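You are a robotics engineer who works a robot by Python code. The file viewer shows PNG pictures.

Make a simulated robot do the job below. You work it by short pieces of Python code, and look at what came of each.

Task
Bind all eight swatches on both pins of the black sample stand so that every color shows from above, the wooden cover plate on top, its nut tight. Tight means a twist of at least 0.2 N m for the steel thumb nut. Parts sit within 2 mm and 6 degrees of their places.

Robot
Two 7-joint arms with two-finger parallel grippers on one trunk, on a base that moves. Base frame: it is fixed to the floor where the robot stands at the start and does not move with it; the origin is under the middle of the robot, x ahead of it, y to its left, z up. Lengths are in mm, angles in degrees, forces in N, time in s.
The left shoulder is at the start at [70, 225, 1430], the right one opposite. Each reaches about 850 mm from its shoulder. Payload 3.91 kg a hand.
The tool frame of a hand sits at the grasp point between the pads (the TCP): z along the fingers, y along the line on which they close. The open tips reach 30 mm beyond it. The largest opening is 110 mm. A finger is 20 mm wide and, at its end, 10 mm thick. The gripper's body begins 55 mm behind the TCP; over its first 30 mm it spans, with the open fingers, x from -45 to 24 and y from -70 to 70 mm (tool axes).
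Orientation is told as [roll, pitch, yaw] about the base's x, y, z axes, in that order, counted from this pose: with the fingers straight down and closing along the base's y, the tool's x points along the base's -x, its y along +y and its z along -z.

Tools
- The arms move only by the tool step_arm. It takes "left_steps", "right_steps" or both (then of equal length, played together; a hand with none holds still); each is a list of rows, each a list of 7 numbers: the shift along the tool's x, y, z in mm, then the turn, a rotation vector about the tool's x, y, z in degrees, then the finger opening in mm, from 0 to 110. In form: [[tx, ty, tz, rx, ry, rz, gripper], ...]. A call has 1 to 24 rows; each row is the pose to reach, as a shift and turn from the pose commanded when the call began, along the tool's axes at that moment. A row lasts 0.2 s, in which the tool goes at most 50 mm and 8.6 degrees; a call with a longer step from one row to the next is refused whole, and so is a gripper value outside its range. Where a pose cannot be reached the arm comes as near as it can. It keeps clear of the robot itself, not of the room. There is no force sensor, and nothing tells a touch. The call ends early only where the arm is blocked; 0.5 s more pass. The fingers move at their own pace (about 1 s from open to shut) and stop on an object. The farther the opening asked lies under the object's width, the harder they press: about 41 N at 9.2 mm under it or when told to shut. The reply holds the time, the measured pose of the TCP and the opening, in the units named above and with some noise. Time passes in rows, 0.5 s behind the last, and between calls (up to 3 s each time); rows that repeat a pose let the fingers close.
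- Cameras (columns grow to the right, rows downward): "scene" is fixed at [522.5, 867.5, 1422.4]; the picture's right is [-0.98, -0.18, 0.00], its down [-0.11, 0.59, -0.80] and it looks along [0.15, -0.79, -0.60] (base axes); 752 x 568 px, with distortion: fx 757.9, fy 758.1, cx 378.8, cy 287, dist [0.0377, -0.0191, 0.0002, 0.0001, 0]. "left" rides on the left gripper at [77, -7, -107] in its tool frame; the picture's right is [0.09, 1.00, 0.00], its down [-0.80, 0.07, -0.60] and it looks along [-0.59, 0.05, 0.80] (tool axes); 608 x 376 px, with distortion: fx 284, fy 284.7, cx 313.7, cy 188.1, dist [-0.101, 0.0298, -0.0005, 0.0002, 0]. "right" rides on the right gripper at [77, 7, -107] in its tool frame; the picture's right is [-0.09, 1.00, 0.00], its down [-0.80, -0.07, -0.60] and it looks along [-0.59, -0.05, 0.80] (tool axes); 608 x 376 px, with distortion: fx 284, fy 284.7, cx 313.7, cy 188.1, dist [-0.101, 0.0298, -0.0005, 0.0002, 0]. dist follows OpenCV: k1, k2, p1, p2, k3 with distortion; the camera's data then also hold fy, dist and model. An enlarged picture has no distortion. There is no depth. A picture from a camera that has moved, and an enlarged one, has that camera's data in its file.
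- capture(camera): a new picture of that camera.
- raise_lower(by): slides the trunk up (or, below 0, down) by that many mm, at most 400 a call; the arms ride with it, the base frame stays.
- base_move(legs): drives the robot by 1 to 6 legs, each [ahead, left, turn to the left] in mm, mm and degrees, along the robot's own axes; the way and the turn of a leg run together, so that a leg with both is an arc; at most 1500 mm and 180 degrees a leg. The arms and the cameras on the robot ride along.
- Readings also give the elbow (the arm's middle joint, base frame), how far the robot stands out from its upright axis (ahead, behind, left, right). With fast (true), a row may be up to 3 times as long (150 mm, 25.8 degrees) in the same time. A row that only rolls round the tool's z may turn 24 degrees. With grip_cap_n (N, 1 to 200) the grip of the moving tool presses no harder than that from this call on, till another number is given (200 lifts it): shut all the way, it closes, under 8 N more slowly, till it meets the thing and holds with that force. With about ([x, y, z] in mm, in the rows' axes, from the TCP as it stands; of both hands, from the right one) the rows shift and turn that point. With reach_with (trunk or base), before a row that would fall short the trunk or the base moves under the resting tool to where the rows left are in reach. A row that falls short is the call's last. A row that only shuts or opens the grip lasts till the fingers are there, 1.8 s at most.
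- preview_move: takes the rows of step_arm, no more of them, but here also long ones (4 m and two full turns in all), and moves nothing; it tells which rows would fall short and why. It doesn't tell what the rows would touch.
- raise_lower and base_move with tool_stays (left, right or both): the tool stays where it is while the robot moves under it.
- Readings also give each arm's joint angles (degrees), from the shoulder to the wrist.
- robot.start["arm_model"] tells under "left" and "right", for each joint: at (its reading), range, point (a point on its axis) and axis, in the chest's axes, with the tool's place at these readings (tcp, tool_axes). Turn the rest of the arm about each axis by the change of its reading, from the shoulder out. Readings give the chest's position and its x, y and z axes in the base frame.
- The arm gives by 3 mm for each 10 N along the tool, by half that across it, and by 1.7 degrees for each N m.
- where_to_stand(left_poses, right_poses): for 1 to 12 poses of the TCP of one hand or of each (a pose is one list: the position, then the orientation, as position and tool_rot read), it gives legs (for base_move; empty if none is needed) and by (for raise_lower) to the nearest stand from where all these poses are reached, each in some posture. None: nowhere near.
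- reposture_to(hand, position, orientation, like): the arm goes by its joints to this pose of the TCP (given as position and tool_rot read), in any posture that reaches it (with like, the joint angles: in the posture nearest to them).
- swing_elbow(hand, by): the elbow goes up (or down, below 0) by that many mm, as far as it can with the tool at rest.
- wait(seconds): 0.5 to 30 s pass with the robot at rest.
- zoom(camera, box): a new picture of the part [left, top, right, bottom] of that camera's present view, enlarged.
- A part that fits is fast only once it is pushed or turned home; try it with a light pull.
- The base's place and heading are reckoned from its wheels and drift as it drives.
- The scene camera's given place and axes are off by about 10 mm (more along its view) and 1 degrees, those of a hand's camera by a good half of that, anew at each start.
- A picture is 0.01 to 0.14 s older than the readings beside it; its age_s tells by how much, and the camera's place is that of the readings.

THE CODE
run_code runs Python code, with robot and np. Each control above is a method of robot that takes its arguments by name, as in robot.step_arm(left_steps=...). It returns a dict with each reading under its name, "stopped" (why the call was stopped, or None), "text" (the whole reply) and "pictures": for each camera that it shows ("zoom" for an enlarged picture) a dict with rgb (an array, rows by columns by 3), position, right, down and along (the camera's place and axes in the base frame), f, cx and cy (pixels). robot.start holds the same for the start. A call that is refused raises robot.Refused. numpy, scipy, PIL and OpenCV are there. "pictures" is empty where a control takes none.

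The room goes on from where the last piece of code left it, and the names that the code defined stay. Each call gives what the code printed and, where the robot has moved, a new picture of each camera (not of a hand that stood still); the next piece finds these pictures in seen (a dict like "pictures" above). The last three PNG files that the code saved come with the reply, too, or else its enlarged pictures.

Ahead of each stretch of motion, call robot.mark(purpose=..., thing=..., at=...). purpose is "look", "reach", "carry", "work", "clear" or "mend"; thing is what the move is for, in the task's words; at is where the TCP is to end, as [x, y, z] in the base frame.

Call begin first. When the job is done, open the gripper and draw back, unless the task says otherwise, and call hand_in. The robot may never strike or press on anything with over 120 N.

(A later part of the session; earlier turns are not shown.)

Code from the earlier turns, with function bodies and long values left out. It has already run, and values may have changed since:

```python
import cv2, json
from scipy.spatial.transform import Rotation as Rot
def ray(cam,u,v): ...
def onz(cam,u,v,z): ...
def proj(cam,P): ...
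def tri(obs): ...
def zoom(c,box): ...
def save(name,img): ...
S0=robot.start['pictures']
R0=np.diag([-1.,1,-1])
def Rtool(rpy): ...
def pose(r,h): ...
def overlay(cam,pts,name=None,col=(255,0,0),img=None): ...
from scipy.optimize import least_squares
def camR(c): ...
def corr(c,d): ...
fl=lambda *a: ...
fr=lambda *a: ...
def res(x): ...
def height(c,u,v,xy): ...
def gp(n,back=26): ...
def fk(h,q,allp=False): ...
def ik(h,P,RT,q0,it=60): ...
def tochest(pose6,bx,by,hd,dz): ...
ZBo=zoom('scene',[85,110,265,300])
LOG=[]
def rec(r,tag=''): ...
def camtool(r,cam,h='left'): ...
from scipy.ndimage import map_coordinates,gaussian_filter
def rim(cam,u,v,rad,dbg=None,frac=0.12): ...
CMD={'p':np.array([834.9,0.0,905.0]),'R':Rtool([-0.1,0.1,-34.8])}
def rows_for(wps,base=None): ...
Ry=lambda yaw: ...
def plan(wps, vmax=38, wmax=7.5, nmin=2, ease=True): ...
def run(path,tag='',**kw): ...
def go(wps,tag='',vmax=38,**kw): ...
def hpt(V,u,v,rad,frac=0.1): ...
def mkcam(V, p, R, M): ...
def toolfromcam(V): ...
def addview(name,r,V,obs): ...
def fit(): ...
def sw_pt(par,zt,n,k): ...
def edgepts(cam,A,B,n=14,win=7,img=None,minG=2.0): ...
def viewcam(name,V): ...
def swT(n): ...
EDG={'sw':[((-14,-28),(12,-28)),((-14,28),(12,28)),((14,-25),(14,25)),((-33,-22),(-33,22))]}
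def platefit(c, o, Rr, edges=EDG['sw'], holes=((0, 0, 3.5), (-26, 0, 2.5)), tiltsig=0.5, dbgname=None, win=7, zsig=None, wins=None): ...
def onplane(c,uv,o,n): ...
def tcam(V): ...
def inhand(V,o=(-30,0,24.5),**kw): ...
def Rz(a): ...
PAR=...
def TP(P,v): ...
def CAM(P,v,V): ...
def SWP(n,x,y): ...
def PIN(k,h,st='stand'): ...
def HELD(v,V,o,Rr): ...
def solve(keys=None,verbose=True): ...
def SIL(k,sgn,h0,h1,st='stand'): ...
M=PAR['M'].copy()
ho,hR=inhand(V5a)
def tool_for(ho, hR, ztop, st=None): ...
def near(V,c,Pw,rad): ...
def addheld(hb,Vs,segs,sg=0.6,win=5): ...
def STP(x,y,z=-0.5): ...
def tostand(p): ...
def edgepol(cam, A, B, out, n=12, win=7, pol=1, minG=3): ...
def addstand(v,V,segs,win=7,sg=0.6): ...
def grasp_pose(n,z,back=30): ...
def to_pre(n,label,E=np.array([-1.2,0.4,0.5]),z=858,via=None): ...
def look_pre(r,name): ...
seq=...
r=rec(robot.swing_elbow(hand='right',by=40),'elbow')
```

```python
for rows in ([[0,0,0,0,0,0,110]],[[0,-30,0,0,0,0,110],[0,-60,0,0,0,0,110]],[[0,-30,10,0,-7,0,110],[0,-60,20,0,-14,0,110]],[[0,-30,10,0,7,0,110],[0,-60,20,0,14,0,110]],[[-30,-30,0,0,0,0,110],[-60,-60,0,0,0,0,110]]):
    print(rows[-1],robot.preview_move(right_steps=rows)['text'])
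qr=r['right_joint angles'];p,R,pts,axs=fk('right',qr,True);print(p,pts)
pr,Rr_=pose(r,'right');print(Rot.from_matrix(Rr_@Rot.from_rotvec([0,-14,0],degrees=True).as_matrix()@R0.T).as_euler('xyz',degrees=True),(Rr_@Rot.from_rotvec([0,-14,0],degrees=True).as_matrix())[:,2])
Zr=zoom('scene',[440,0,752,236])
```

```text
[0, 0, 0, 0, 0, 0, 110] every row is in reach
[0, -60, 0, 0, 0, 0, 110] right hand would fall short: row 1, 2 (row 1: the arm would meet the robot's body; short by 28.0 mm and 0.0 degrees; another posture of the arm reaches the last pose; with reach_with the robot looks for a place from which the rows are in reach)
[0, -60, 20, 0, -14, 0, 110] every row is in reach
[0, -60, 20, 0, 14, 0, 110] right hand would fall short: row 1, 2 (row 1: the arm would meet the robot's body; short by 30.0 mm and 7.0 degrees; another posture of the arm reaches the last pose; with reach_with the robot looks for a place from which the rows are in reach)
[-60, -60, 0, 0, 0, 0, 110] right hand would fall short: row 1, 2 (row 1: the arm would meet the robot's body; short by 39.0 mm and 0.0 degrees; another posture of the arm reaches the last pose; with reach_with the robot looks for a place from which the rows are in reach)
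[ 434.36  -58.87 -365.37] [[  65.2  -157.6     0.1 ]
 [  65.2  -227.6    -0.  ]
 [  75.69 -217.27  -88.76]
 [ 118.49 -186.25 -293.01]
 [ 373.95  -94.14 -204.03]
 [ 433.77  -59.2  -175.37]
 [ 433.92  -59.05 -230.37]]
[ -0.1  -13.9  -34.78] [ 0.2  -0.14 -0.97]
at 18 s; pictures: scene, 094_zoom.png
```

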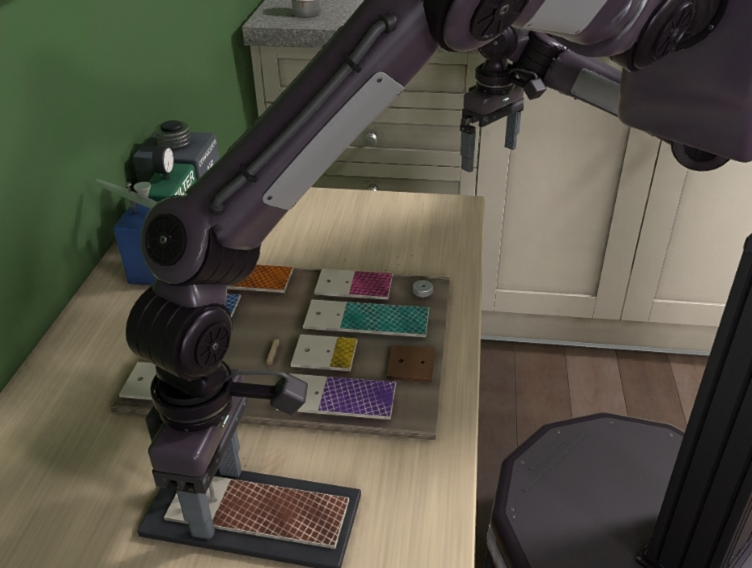

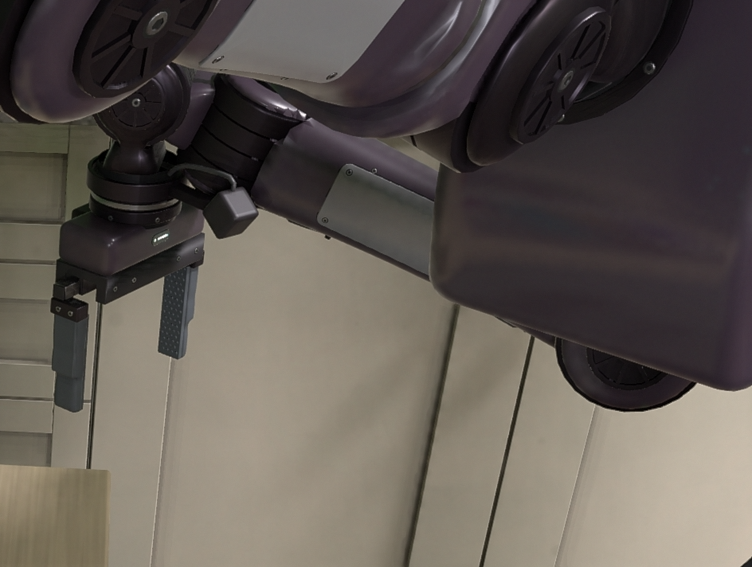

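```python
rows=[[-15,-12,0,0,-7,0,110],[-32,-25,-3,0,-14,0,110]]
pv=robot.preview_move(right_steps=rows)['text'];print(pv)
if 'every row' in pv:
    robot.mark(purpose='mend',thing='right wrist bent too near its forearm',at=[583,-433,836])
    r=rec(robot.step_arm(right_steps=rows),'right wrist');print(r['text'])
```

```text
every row is in reach
right wrist stopped: None | t 19.4 pos [780.6, 411.4, 839.9] rot [0.1, 0.3, -0.4] w 63.9 q [15.1, 112.3, -78.6, 78.0, -30.6, 31.8, 111.8]
time_s: 19.4
left_position: [780.6, 411.4, 839.9]
left_tool_rot: [0.1, 0.3, -0.4]
left_gripper_width: 63.9
left_joint angles: [15.1, 112.3, -78.6, 78.0, -30.6, 31.8, 111.8]
left_elbow: [573.0, 293.6, 1293.1]
right_position: [583.1, -433.9, 835.8]
right_tool_rot: [-0.1, -13.9, -34.8]
right_gripper_width: 110.1
right_joint angles: [5.2, 1.2, -21.2, 108.2, -11.2, -99.8, 32.2]
right_elbow: [210.3, -348.4, 903.6]
right joints allow a turn about the tool's z of: [190.0, -10.0]
trunk travel left (down, up): [-695.0, 245.0]
robot x, y, heading: [244.8, -99.4, -34.7]
stands out: [502.0, 265.0, 786.0, 285.0]
chest position: [245.3, -98.1, 1201.0]
chest axes: [[0.8213, -0.5705, -0.002], [0.5705, 0.8213, -0.0025], [0.0031, 0.0009, 1.0]]
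at 19 s; pictures: scene, right
```

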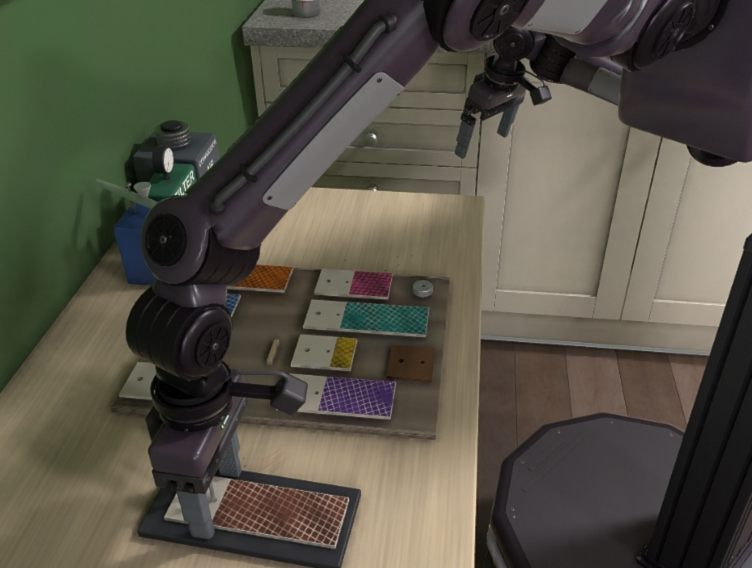

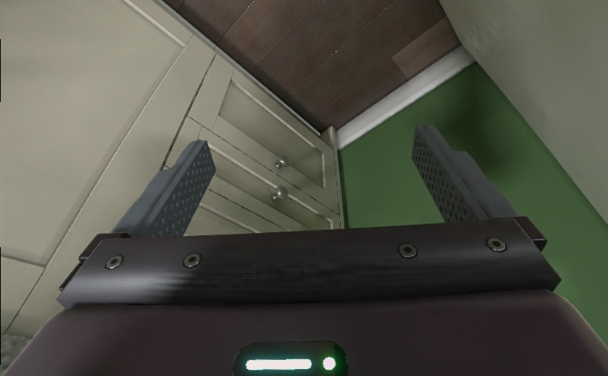

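```python
CMD['p']=np.array([780.6,411.1,839.8]);CMD['R']=Rtool([0,0.1,-0.3]);CMD['g']=64
def run(path,tag='',**kw):
    r=robot.step_arm(left_steps=rows_for(path),**kw);rec(r,tag);p,R=pose(r,'left')
    if r['stopped'] or 'out of reach' in r['text']:
        print(r['text']);CMD['p'],CMD['R']=p,R;raise RuntimeError('stopped')
    CMD['p'],CMD['R'],CMD['g']=np.array(path[-1][0],float),path[-1][1],path[-1][2]
    r['cmd']=(CMD['p'].copy(),CMD['R'].copy())
    print('   cmd',CMD['p'],'err',p-CMD['p'],Rot.from_matrix(R@CMD['R'].T).as_rotvec(degrees=True),'rows',len(path),'chest z',r['chest position'][2])
    return r
r=to_pre('teal','teal swatch',E=np.array([0,0,0.]),z=860);o,Rr=look_pre(r,'teal')
```

```text
pre teal stopped: None | t 22.4 pos [724.9, 109.5, 861.0] rot [-0.1, 0.0, 3.7] w 63.9 q [20.1, 110.8, -51.2, 124.5, -54.7, 0.4, 150.5]
   cmd [726.38 108.57 860.  ] err [-1.48  0.93  1.  ] [-0.1  -0.01 -0.28] rows 10 chest z 1200.2
swatch in tool frame [-32.39   0.1   44.89] [-0.01 -0.03 -0.09] {'rms': 1.27, 'n': [14, 14, 14, 14], 'holes': [(28.0, 41.5, 67, 1.16), (24.4, 28.0, 63, 0.14)]}
at 22 s; pictures: scene, left, a.png
```

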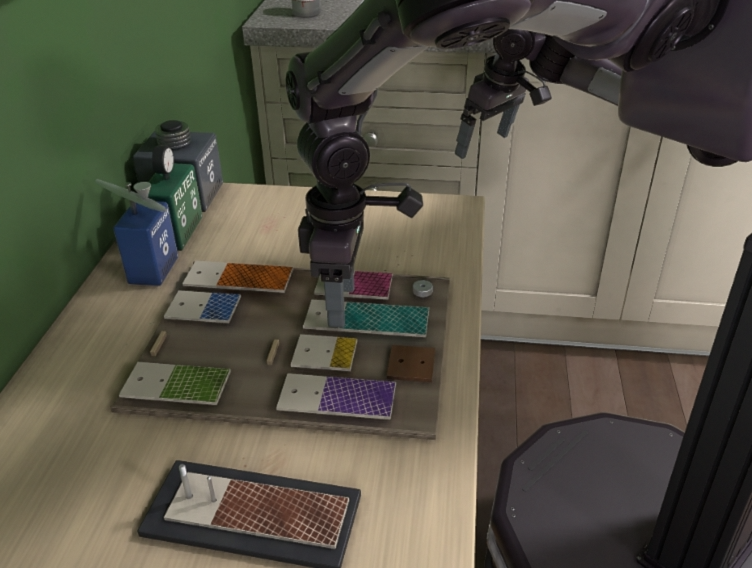

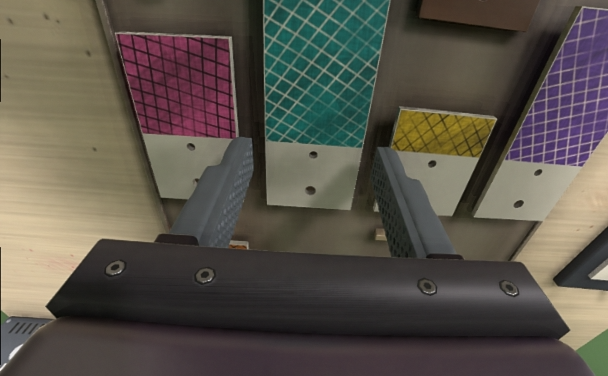

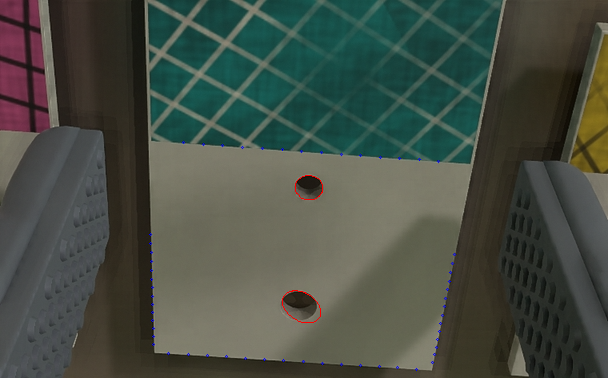

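```python
_rim=rim
def platefit(c,o,Rr,edges=EDG['sw'],holes=((0,0,3.5),(-26,0,2.5)),tiltsig=0.5,dbgname=None,zsig=None,wins=(7,4)):
    R_prior=Rr.copy();o_prior=o.copy();dbg=c['rgb'].copy();hs=[];infos=[]
    for it,wn in enumerate(wins):
        W=lambda x,y:o+Rr@np.array([x,y,0.])
        if it==0 or it==len(wins)-1:
            hs=[];infos=[]
            for x,y,rad in holes:
                try:
                    uv=uv0=proj(c,W(x,y));rp=rad*c['f']/((W(x,y)-c['position'])@c['along'])*0.92
                    if it==0:
                        g=gaussian_filter(c['rgb'].astype(float).mean(2),rp/2);u0,v0=int(uv[0]),int(uv[1]);k=int(rp*1.5)
                        sub=g[max(v0-k,0):v0+k,max(u0-k,0):u0+k];j=np.unravel_index(sub.argmin(),sub.shape)
                        uv=np.array([max(u0-k,0)+j[1],max(v0-k,0)+j[0]+0.2*rp])
                    uv,info=rim(c,*uv,rp,dbg=dbg if it else None,frac=0.1);infos.append(info)
                    if info[3]<0.35 and info[2]>40 and abs(info[1]/2/rp-1.08)<0.15:hs.append(((x,y),uv,info))
                except Exception as ex:pass
            if it==0 and hs:o=o+np.mean([onplane(c,uv,o,Rr[:,2])-W(*xy) for xy,uv,_ in hs],0)
        es=[(A,B,edgepts(c,W(*A),W(*B),win=wn)) for A,B in edges]
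        def res(x):
            R2=Rr@Rot.from_rotvec(x[3:],degrees=True).as_matrix();o2=o+x[:3];W2=lambda a,b:o2+R2@np.array([a,b,0.])
            r=[Rot.from_matrix(R_prior.T@R2).as_rotvec(degrees=True)[:2]/tiltsig,x[:3]/20]
            if zsig:r.append([(o2-o_prior)@R_prior[:,2]/zsig])
            r+=[(proj(c,W2(*xy))-uv)/0.3 for xy,uv,_ in hs]
            for A,B,e in es:
                if len(e):
                    a,b=proj(c,W2(*A)),proj(c,W2(*B));t=(b-a)/np.linalg.norm(b-a);r.append((e-a)@[-t[1],t[0]]/0.6)
            return np.concatenate(r)
        s=least_squares(res,np.zeros(6),loss='soft_l1');o=o+s.x[:3];Rr=Rr@Rot.from_rotvec(s.x[3:],degrees=True).as_matrix()
    if dbgname:
        for A,B,e in es:
            for p in e:cv2.circle(dbg,(int(p[0]),int(p[1])),1,(0,0,255))
        save(dbgname,dbg)
    return o,Rr,dict(rms=round(float(np.sqrt(np.mean(s.fun**2))),2),n=[len(e) for _,_,e in es],holes=len(hs))
o,Rr=look_pre(r,'teal')
SREF=zoom('scene',[125,445,375,568]);SREFp=zoom('scene',[130,440,290,561])
def grab(o,Rr,name,tgt=(-30.2,-0.37,24.4),close=46):
    global ho,hR
    dyaw=Rot.from_matrix(R0.T@Rr).as_rotvec(degrees=True)[2]+0.5
    Rn=Rz(dyaw)@CMD['R'];p=CMD['p']+CMD['R']@o-Rn@np.array(tgt);p0=CMD['p'];g=CMD['g']
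    f=lambda a,b:np.r_[p0[:2]+(p-p0)[:2]*a,p0[2]+(p-p0)[2]*b]
    r=run([(f(.8,.3),Rn,g),(f(1,.72),Rn,g),(p,Rn,g),(p,Rn,close)],'grab '+name)
    V=zoom('left',[220,118,405,233]);ho,hR=inhand(V,o=tgt,wins=(10,6,4),dbgname='a.png');return r
r=grab(o,Rr,'teal')
```

```text
swatch in tool frame [-32.39   0.09  44.9 ] [ 0.02 -0.02 -0.09] {'rms': 0.2, 'n': [14, 14, 14, 14], 'holes': 1}
grab teal stopped: None | t 24.0 pos [727.9, 108.5, 839.6] rot [-0.2, 0.2, 4.2] w 54.8 q [18.4, 107.1, -51.8, 121.5, -53.9, -1.8, 149.5]
   cmd [728.54 108.96 839.5 ] err [-0.64 -0.46  0.1 ] [-0.21  0.18 -0.18] rows 4 chest z 1200.3
in hand: big hole [-28.28  -0.54  23.13] rot [ 0.1  -0.21 -0.9 ] {'rms': 0.25, 'n': [14, 14, 14, 14], 'holes': 1}
at 24 s; pictures: scene, left, a.png
```

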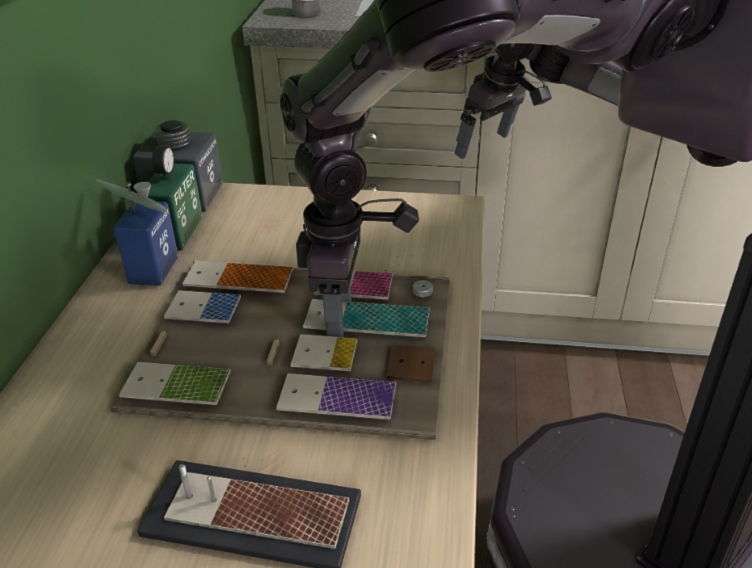

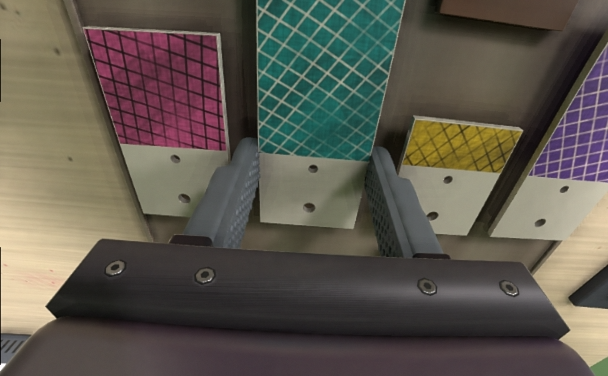

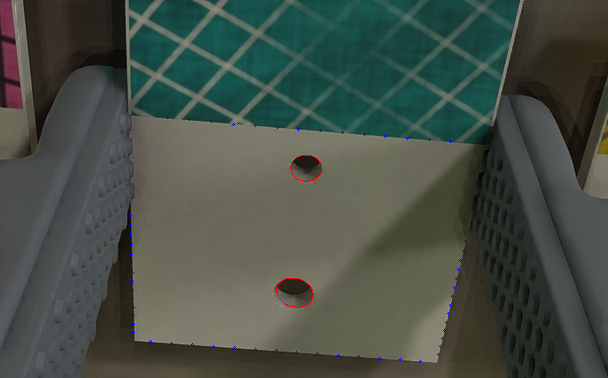

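```python
EH=np.array([-1.0,0.0,0.7]);PINTOP=856.25;HOV=[]
def carry(label,nlayer,thick=4.,close=46):
    pt,Rt=tool_for(ho,hR,PINTOP+3.5+thick);p0=CMD['p'].copy();R_0=CMD['R']
    robot.mark(purpose='carry',thing=label,at=[round(float(pt[0])),round(float(pt[1])),round(807.5+4*nlayer+thick+float(ho[2]))])
    pc=pt-EH;d=pc-p0;d[2]=0;u=d/np.linalg.norm(d)
    wps=[(np.r_[p0[:2]+u[:2]*1.5,p0[2]+24],R_0,close),(np.r_[p0[:2]+u[:2]*40,pc[2]+8],R_0,close),(np.r_[pc[:2]-u[:2]*35,pc[2]+22],Rt,close),(pc+[0,0,16],Rt,close)]
    path=plan(wps,vmax=36)+[(pc+[0,0,h],Rt,close) for h in(8,2.5,0)]
    return run(path,'hover '+label)
def hoverfit(r,thick=4.,ed=None,segs=None,show=True,o0=None):
    global ho,hR
    Vh=zoom('left',[220,118,405,233]);Ve=zoom('left',[225,0,425,124]);Vs=zoom('scene',[130,430,290,551])
    ho,hR=inhand(Vh,o=ho,holes=(),**({'edges':ed} if ed else {}))
    p0,R_0=pose(r,'left');pc,Rc=toolfromcam(Vh);cs=corr(Vs,PAR['S']);d=np.zeros(6)
    d[:3]=(0.5*(CMD['p']+EH)+0.25*(p0+pc))-p0
    TPd=lambda d:(p0+d[:3],Rot.from_rotvec(d[3:],degrees=True).as_matrix()@R_0)
    def Wd(d,x,y,z=0):p,R=TPd(d);return p+R@(ho+hR@np.array([x,y,z]))
    segs=segs or [((14,2),(14,26)),((-33,-26),(-33,12))]
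    hole=None
    for it,wn in enumerate((12,6,4)):
        L=[]
        for V,A,B,o in[(Ve,(-70,-44.68),(-20,-44.68),[0,-1,0]),(Ve,(-70,44.62),(-20,44.62),[0,1,0]),(Vh,(34.65,-42),(34.65,-37),[1,0,0])]:
            if it==0 and V is Vh:continue
            A,B=STP(*A)(PAR),STP(*B)(PAR);L.append((V,A,B,edgepol(mkcam(V,*TPd(d),M),A,B,np.array(o),n=4 if V is Vh else 10,win=min(wn,8))))
        Ls=[(A,B,edgepts(cs,Wd(d,*A),Wd(d,*B),n=10,win=wn)) for A,B in segs]
        if it>0:
            try:
                uv,info=rim(cs,*proj(cs,Wd(d,-26,0)),11,frac=0.1);hole=uv if info[3]<0.35 and info[2]>45 else None
            except Exception:hole=None
        def res(d):
            p,R=TPd(d);rr=[d[:3]/1.2,d[3:5]/0.08,d[5:]/0.2,(p-pc)/1.5,Rot.from_matrix(R@Rc.T).as_rotvec(degrees=True)/0.15]
            def ln(a,b,e):t=(b-a)/np.linalg.norm(b-a);return (e-a)@[-t[1],t[0]]/0.5
            for V,A,B,e in L:c=mkcam(V,p,R,M);rr.append(ln(proj(c,A),proj(c,B),e))
            for A,B,e in Ls:rr.append(ln(proj(cs,Wd(d,*A)),proj(cs,Wd(d,*B)),e))
            if hole is not None:rr.append((proj(cs,Wd(d,-26,0))-hole)/0.3)
            return np.concatenate(rr)
        s=least_squares(res,d,loss='soft_l1');d=s.x
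    eb=Wd(d,0,0)-PIN(0,'top')(PAR);es=Wd(d,-26,0)-PIN(1,'top')(PAR);p,R=TPd(d)
    dy=PAR['stand'][2]-np.degrees(np.arctan2(*(Wd(d,0,0)-Wd(d,-26,0))[1::-1]))
    print('tool',p,'E',p-CMD['p'],'| big off',eb,'small off',es,'dyaw %.2f'%dy,'rms %.2f'%np.sqrt(np.mean(s.fun[12:]**2)),[len(l[-1]) for l in L+Ls],hole is not None)
    HOV.append(p-CMD['p'])
    if show:
        im=Vs['rgb'].copy()
        for sg in(-1,1):
            a,b=proj(cs,SIL(1,sg,0,38)(PAR,cs));cv2.line(im,tuple(a.round().astype(int)),tuple(b.round().astype(int)),(255,0,0),1)
        for l in Ls:
            for q in l[-1]:cv2.circle(im,(int(q[0]),int(q[1])),2,(0,0,255))
        save('b.png',im);Vz=zoom('left',[262,155,363,218]);c=mkcam(Vz,p,R,M);im=Vz['rgb'].copy()
        for sg in(-1,1):
            a,b=proj(c,SIL(0,sg,0,49)(PAR,c));cv2.line(im,tuple(a.round().astype(int)),tuple(b.round().astype(int)),(255,0,0),1)
        save('a.png',im)
    return dict(p=p,eb=eb,es=es,dy=dy,top=Wd(d,0,0)[2])
r=carry('teal swatch',1);hv=hoverfit(r)
```

```text
hover teal swatch stopped: None | t 27.5 pos [782.6, 412.0, 885.1] rot [0.1, 0.1, 0.0] w 54.8 q [19.1, 117.4, -76.7, 80.2, -38.0, 33.5, 108.4]
   cmd [782.46 412.07 886.18] err [ 0.14 -0.07 -1.08] [0.1  0.1  0.14] rows 13 chest z 1199.4
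in hand: big hole [-28.3   -0.53  23.22] rot [ 0.07 -0.18 -0.89] {'rms': 0.21, 'n': [14, 14, 14, 14], 'holes': 0}
tool [782.33 411.36 885.02] E [-0.12 -0.71 -1.16] | big off [ 0.84 -0.6   5.5 ] small off [ 0.84 -0.65 16.16] dyaw -0.10 rms 0.58 [9, 7, 2, 10, 9] True
at 28 s; pictures: scene, left, b.png, a.png
```

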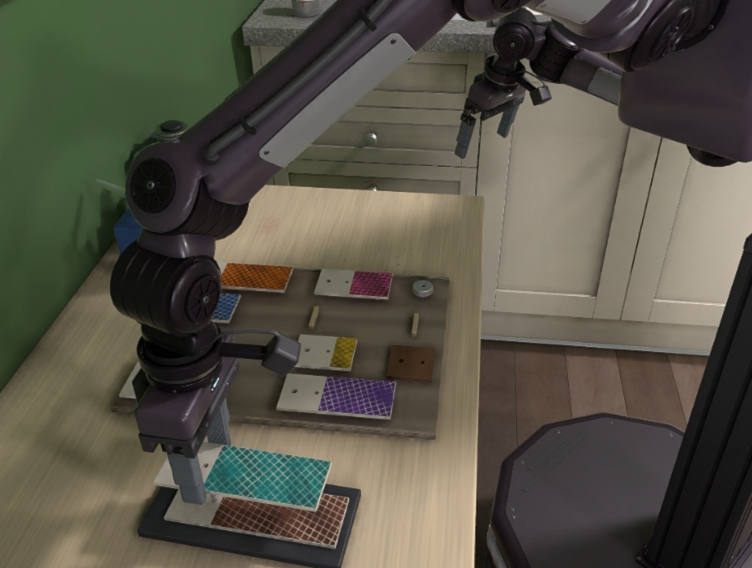

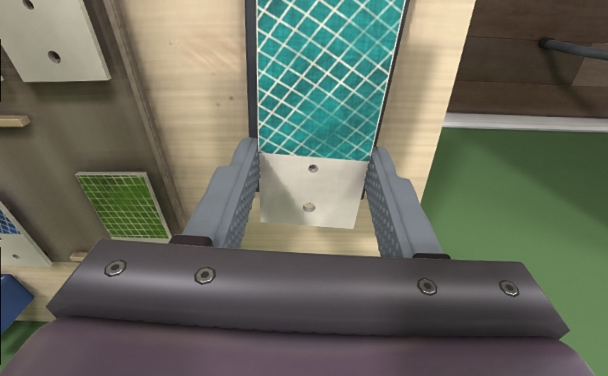

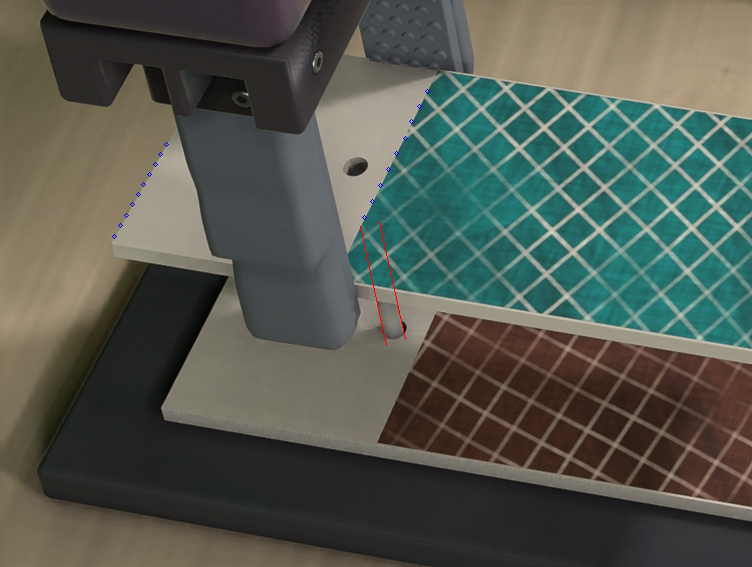

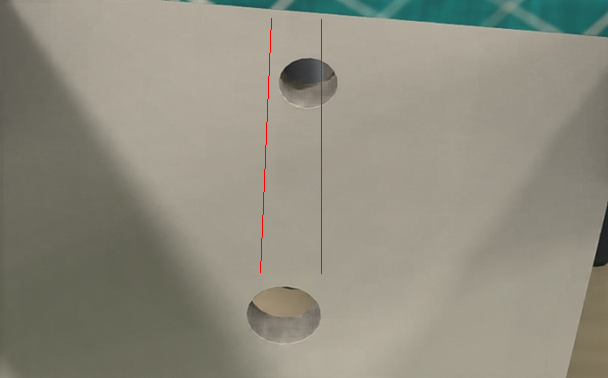

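```python
STOP=807.6
def insert(hv,name,nlayer,thick=4.,close=46,ed=None,extra=1.0,opening=64):
    tips=max(0,30-(ho[2]+thick))
    top=STOP+4*nlayer+thick+max(tips-extra,-0.3);D_=hv['top']-top
    cor=-(hv['eb']+hv['es'])/2;cor[2]=0;p0=CMD['p']+cor;Rn=Rz(hv['dy'])@CMD['R']
    ds=[0.3,2.5,6,11,16.5]
    rest=D_-ds[-1];n=max(1,int(np.ceil(rest/7.5)));ds+=[16.5+rest*np.sin(np.pi/2*(i+1)/n)**1.0 if n<3 else 16.5+rest*(0.5*(i+1)/n+0.5*np.sin(np.pi/2*(i+1)/n)) for i in range(n)]
    ds=[d for d in ds if d<=D_+1e-6]
    r=run([(p0+[0,0,-d],Rn,close) for d in ds],'insert '+name)
    Vh=zoom('left',[220,118,405,233]);o2,R2=inhand(Vh,o=ho,holes=(),**({'edges':ed} if ed else {}));save('a.png',Vh['rgb'])
    dz=r['left_position'][2]-(hv['p'][2]-D_);print('descent %.1f, short by %.1f'%(D_,dz))
    if np.abs(o2-ho).max()<1.2 and dz<4:
        robot.mark(purpose='clear',thing=name,at=[round(float(x)) for x in CMD['p']])
        r=run([(CMD['p'],CMD['R'],opening)],'release')
    else:print('NOT RELEASED')
    save('b.png',zoom('scene',[130,440,360,568])['rgb']);return r
r=insert(hv,'teal swatch',1)
```

```text
insert teal swatch stopped: None | t 29.8 pos [781.5, 412.8, 843.6] rot [0.0, 0.1, 0.0] w 54.8 q [19.9, 111.7, -79.8, 76.7, -34.9, 31.4, 109.0]
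   cmd [781.62 412.69 841.83] err [-0.12  0.11  1.77] [0.   0.1  0.24] rows 9 chest z 1200.3
in hand: big hole [-28.26  -0.52  23.14] rot [ 0.1  -0.21 -0.87] {'rms': 0.18, 'n': [14, 14, 13, 14], 'holes': 0}
descent 44.4, short by 2.9
release stopped: None | t 30.7 pos [782.2, 411.4, 840.7] rot [0.0, 0.3, -0.5] w 63.8 q [19.7, 111.6, -79.8, 76.9, -34.8, 31.2, 108.7]
   cmd [781.62 412.69 841.83] err [ 0.58 -1.29 -1.13] [ 0.    0.3  -0.26] rows 1 chest z 1200.4
at 31 s; pictures: scene, left, a.png, b.png
```

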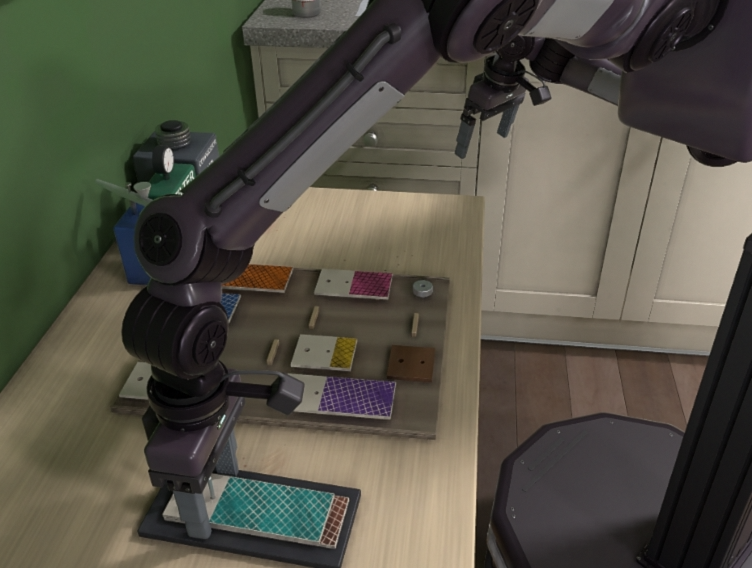

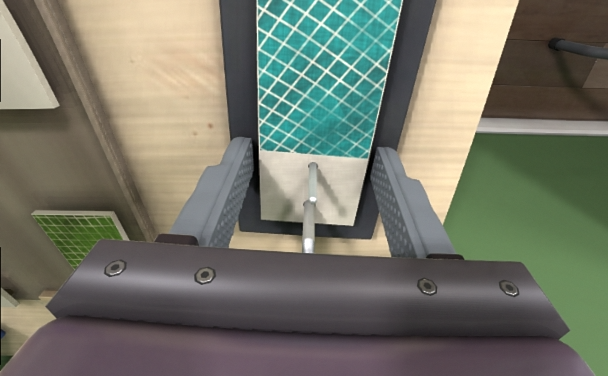

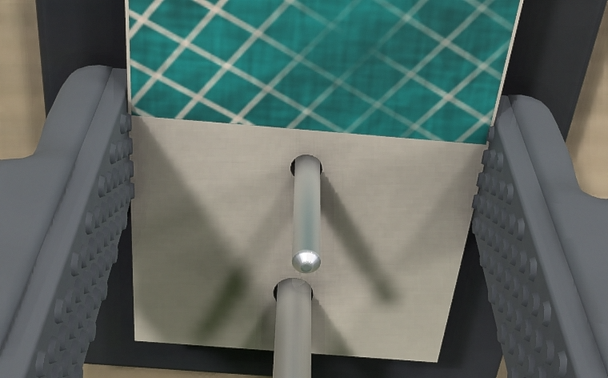

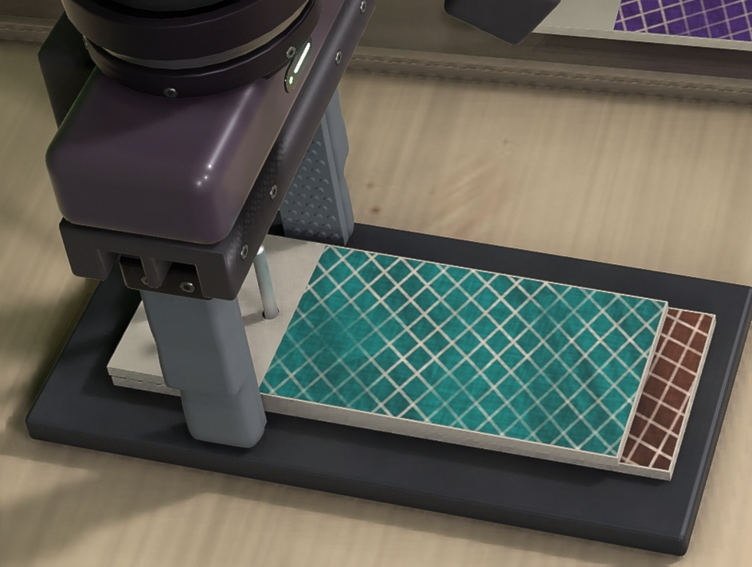

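```python
cs=corr(S0['scene'],PAR['S'])
for yy in(88,108,128):
    o_,d_=ray(cs,298,235);print((o_+d_*(yy-o_[1])/d_[1])-[724,108.4,860.4])
o_,d_=ray(corr(ZBo,PAR['S']),350,299);print('airbrush tip',o_+d_*(29-o_[1])/d_[1])
r=to_pre('orange','orange swatch',E=np.array([0,0,0.]),z=859);o,Rr=look_pre(r,'orange')
```

```text
[ 57.4  -20.4   57.51]
[50.7  -0.4  70.73]
[44.   19.6  83.95]
airbrush tip [984.35  29.   898.78]
pre orange stopped: None | t 35.5 pos [911.8, 47.0, 858.7] rot [0.0, 0.2, 3.9] w 63.8 q [72.2, 71.1, -79.9, 74.9, -81.9, -3.7, 131.6]
   cmd [913.22  48.55 859.  ] err [-1.42 -1.55 -0.3 ] [-0.01  0.2   0.07] rows 13 chest z 1198.9
swatch in tool frame [-32.71   2.13  43.05] [ 0.02 -0.19 -0.19] {'rms': 0.29, 'n': [14, 14, 11, 14], 'holes': 2}
at 36 s; pictures: scene, left, a.png
```

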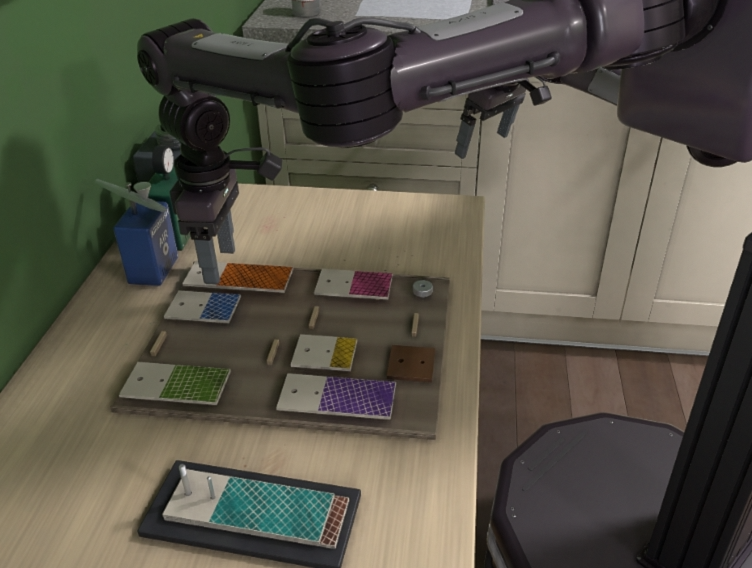

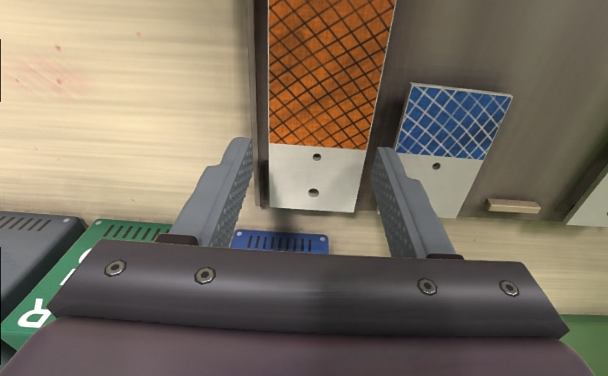

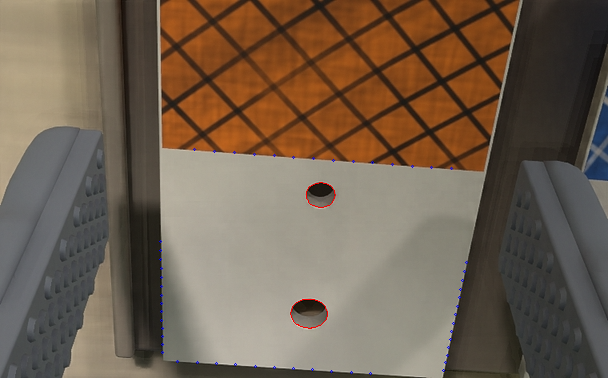

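```python
ETYP=np.array([-0.5,-0.4,-0.4])
def grab(o,Rr,name,tgt=(-30.2,-0.37,24.6),close=46,g=61,blend=0.5):
    global ho,hR
    dyaw=Rot.from_matrix(R0.T@Rr).as_rotvec(degrees=True)[2]+0.4
    Enow=np.r_[PAR[name][:2],PAR['zt']]-CMD['R']@o-CMD['p'];print('E now',Enow)
    Rn=Rz(dyaw)@CMD['R'];p=CMD['p']+CMD['R']@o-Rn@np.array(tgt)+blend*(Enow-ETYP);p0=CMD['p']
    f=lambda a,b:np.r_[p0[:2]+(p-p0)[:2]*a,p0[2]+(p-p0)[2]*b]
    path=[(f(.8,.25),Rn,g),(f(1,.55),Rn,g),(f(1,.85),Rn,g),(p,Rn,g),(p,Rn,close)]
    pv=robot.preview_move(left_steps=rows_for(path+[(p+[0,0,25],Rn,close),(p+[-15,35,55],Rn,close)]))['text']
    if 'every row' not in pv:print(pv);raise RuntimeError('reach')
    r=run(path,'grab '+name)
    V=zoom('left',[220,118,405,233]);ho,hR=inhand(V,o=tgt,wins=(12,7,4),dbgname='a.png');return r
r=grab(o,Rr,'orange')
```

```text
E now [-2.56 -2.41 -0.48]
grab orange stopped: None | t 37.3 pos [913.6, 48.8, 839.5] rot [0.1, -0.1, 3.8] w 54.9 q [70.2, 70.4, -80.4, 73.3, -79.1, -3.8, 130.7]
   cmd [914.53  50.1  840.51] err [-0.93 -1.3  -1.01] [ 0.11 -0.09 -0.24] rows 5 chest z 1198.9
in hand: big hole [-29.99  -0.23  25.07] rot [-0.11  0.02 -0.26] {'rms': 0.34, 'n': [14, 14, 14, 14], 'holes': 2}
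at 37 s; pictures: scene, left, a.png
```

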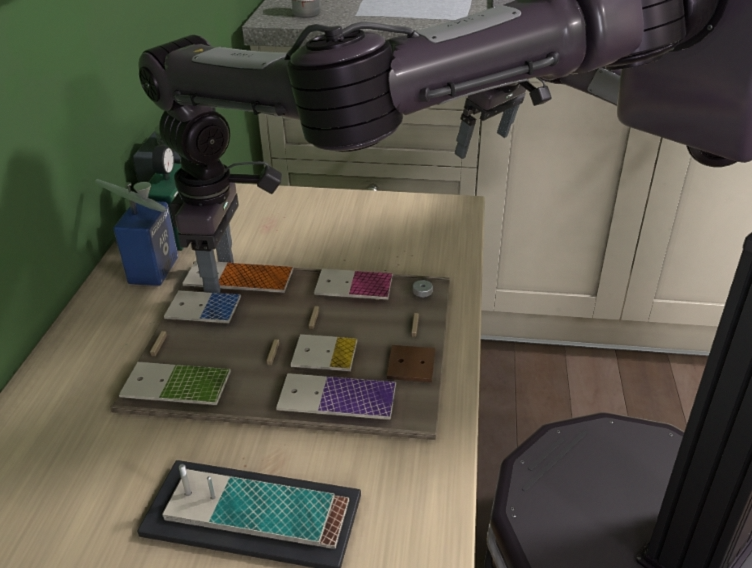

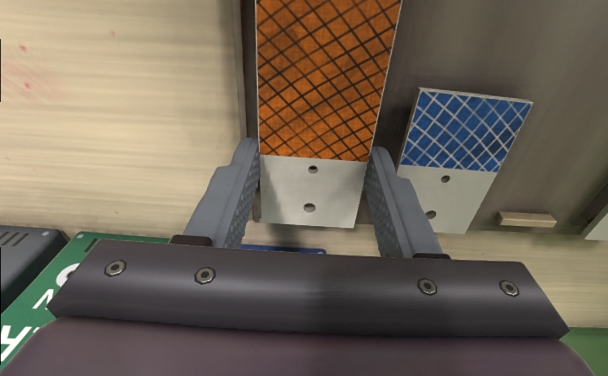

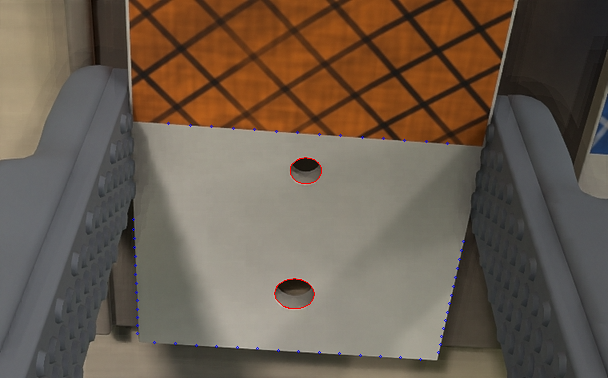

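```python
EH=np.array([-0.3,-0.6,-1.0])
r=carry('orange swatch',2);hv=hoverfit(r)
```

```text
hover orange swatch stopped: None | t 39.3 pos [874.8, 155.6, 902.7] rot [0.0, -0.1, 3.3] w 54.9 q [82.7, 89.9, -88.6, 85.4, -83.9, 0.3, 123.6]
time_s: 39.3
left_position: [874.8, 155.6, 902.7]
left_tool_rot: [0.0, -0.1, 3.3]
left_gripper_width: 54.9
left_joint angles: [82.7, 89.9, -88.6, 85.4, -83.9, 0.3, 123.6]
left_elbow: [614.2, 280.0, 1198.8]
left hand out of reach, approached as far as the arm can: row 6 (row 6: joint 5 at its end (1 is at the shoulder); short by 38.0 mm and 1.0 degrees)
right_position: [582.9, -434.3, 835.5]
right_tool_rot: [-0.1, -13.9, -34.8]
right_gripper_width: 110.1
right_joint angles: [5.2, 1.4, -21.4, 108.2, -10.9, -99.7, 32.2]
right_elbow: [207.2, -353.1, 905.2]
left joints allow a turn about the tool's z of: [290.0, -40.0]
trunk travel left (down, up): [-695.0, 245.0]
robot x, y, heading: [244.8, -99.5, -34.7]
stands out: [502.0, 265.0, 629.0, 286.0]
chest position: [245.4, -98.5, 1199.9]
chest axes: [[0.8213, -0.5705, -0.0028], [0.5705, 0.8213, -0.0023], [0.0036, 0.0002, 1.0]]
Traceback (most recent call last):
  File "code49", line 3, in <module>
    r=carry('orange swatch',2);hv=hoverfit(r)
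  File "code45", line 9, in carry
    return run(path,'hover '+label)
  File "code43", line 6, in run
    print(r['text']);CMD['p'],CMD['R']=p,R;raise RuntimeError('stopped')
                                           ^^^^^^^^^^^^^^^^^^^^^^^^^^^^^
RuntimeError: stopped
at 39 s; pictures: scene, left
```

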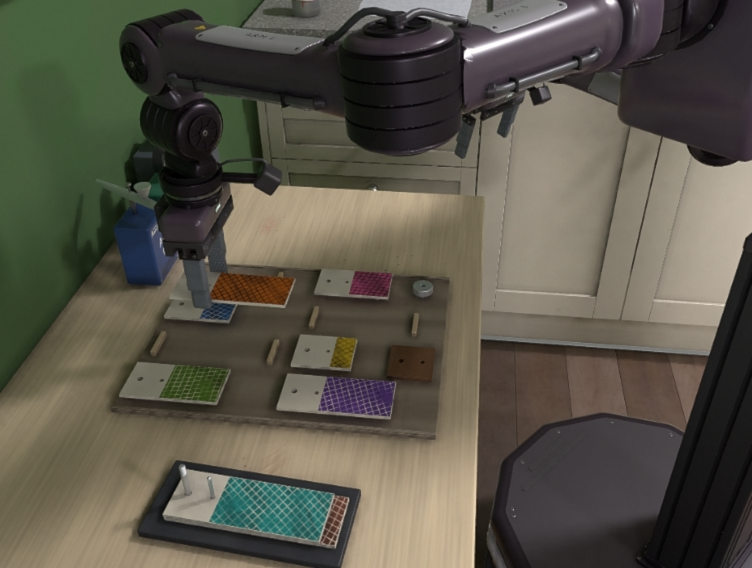

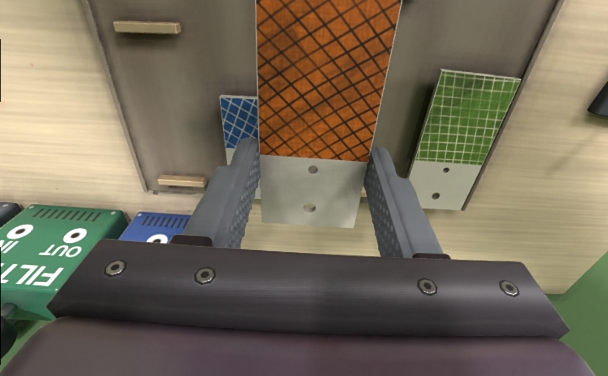

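```python
print(CMD['p'])
def carry_path(thick=4.,close=46,lifted=False):
    pt,Rt=tool_for(ho,hR,PINTOP+3.5+thick);p0=CMD['p'].copy();R_0=CMD['R']
    pc=pt-EH;d=pc-p0;d[2]=0;u=d/np.linalg.norm(d)
    wps=[(np.r_[p0[:2]+u[:2]*1.5,p0[2]+24],R_0,close),(np.r_[p0[:2]+u[:2]*40,pc[2]-10],R_0,close)] if not lifted else []
    wps+=[(np.r_[pc[:2]-u[:2]*35,pc[2]+19],Rt,close),(pc+[0,0,15],Rt,close)]
    return plan(wps,vmax=36)+[(pc+[0,0,h],Rt,close) for h in(8,2.5,0)],pt
path,pt=carry_path(lifted=True);print(robot.preview_move(left_steps=rows_for(path))['text'])
print(robot.preview_move(left_steps=rows_for([path[-1]]))['text'])
```

```text
[874.8 155.6 902.7]
every row is in reach
every row is in reach
at 39 s; pictures: scene
```

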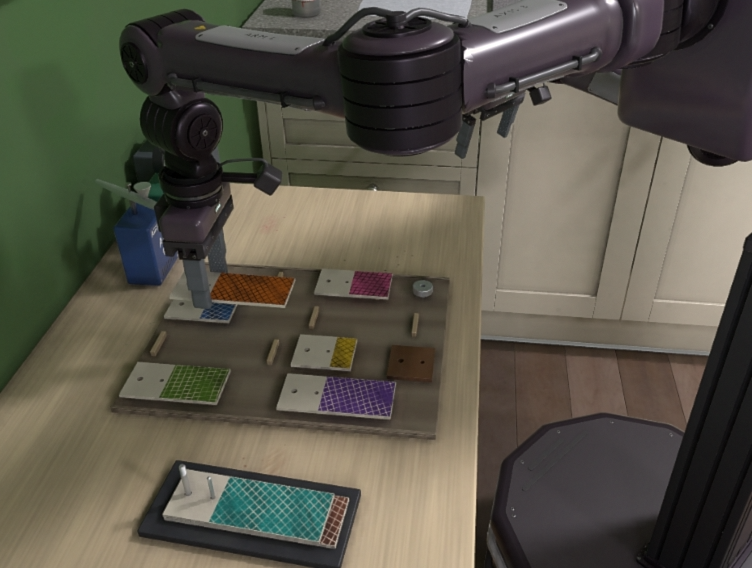

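```python
print(robot.preview_move(left_steps=[[0,0,0,0,0,0,46]])['text'])
CMD['g']=46
robot.mark(purpose='carry',thing='orange swatch',at=[780,412,845])
r=run(path,'hover orange')
if np.linalg.norm(np.array(r['left_position'])-CMD['p'])<5:hv=hoverfit(r)
```

```text
every row is in reach
hover orange stopped: None | t 42.0 pos [782.4, 410.9, 890.9] rot [0.1, 0.1, -0.8] w 54.9 q [51.0, 114.3, -85.1, 75.4, -62.7, 22.0, 91.4]
   cmd [780.05 412.7  889.82] err [ 2.35 -1.8   1.08] [ 0.1   0.1  -0.03] rows 11 chest z 1198.6
in hand: big hole [-30.15  -0.2   25.31] rot [-0.13 -0.01 -0.24] {'rms': 0.25, 'n': [14, 14, 14, 14], 'holes': 0}
tool [781.13 411.14 891.15] E [ 1.08 -1.55  1.34] | big off [ 1.49 -0.82  9.54] small off [ 1.49 -0.87 20.28] dyaw -0.12 rms 0.80 [9, 8, 2, 10, 10] True
at 42 s; pictures: scene, left, b.png, a.png
```

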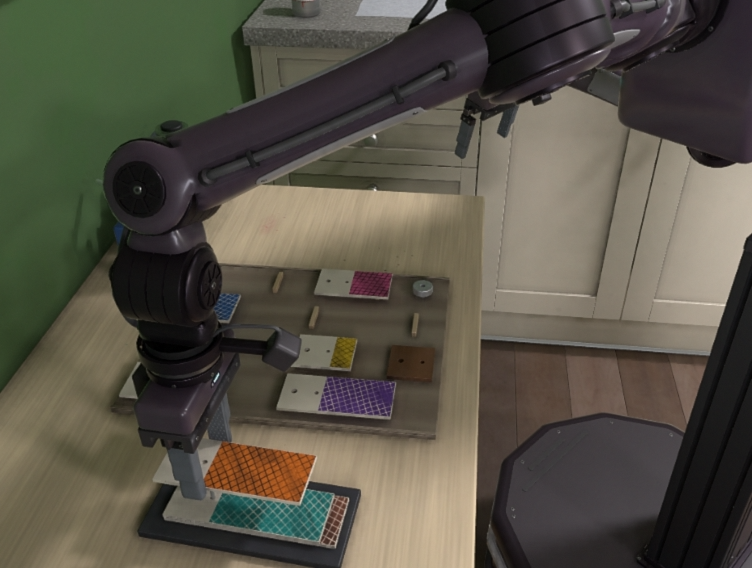

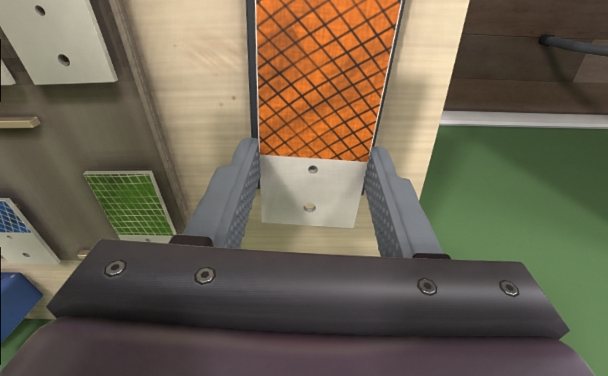

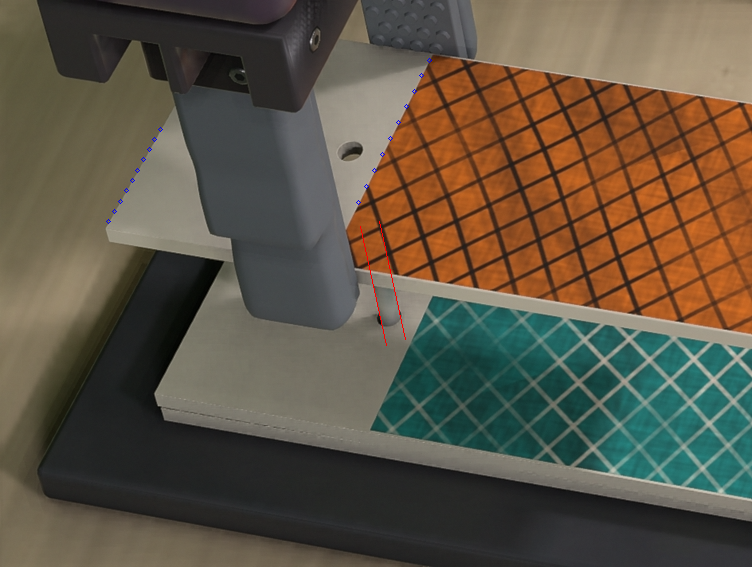

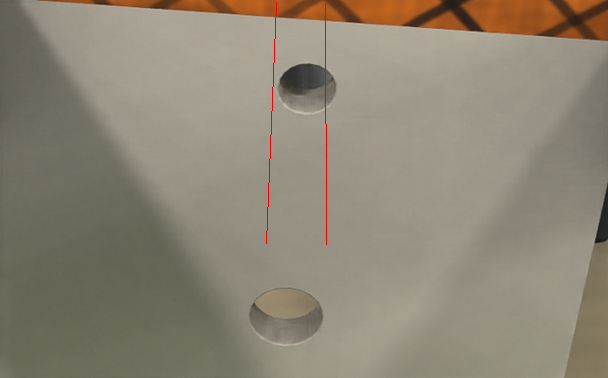

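```python
def nudge(hv,clear=2.0,thick=4.,close=46):
    cor=-(hv['eb']+hv['es'])/2;cor[2]=-max(0,hv['eb'][2]-thick-clear);Rn=Rz(hv['dy'])@CMD['R']
    return run([(CMD['p']+cor*[.85,.85,.6],Rn,close),(CMD['p']+cor,Rn,close)],'nudge')
EH=HOV[-1].copy()
r=nudge(hv);hv=hoverfit(r,show=False)
```

```text
nudge stopped: None | t 42.8 pos [780.2, 410.2, 888.3] rot [0.0, 0.1, -0.7] w 54.9 q [51.2, 114.3, -85.8, 75.6, -62.1, 22.0, 91.6]
   cmd [778.57 413.54 886.27] err [ 1.63 -3.34  2.03] [0.   0.1  0.19] rows 2 chest z 1198.6
in hand: big hole [-30.11  -0.21  25.27] rot [-0.11  0.03 -0.22] {'rms': 0.31, 'n': [14, 14, 14, 14], 'holes': 0}
tool [780.06 411.32 888.15] E [ 1.49 -2.23  1.88] | big off [ 0.39 -0.67  6.59] small off [ 0.39 -0.74 17.33] dyaw -0.16 rms 0.90 [9, 7, 3, 10, 10] True
at 43 s; pictures: scene, left, 139_zoom.png, 140_zoom.png, 141_zoom.png
```

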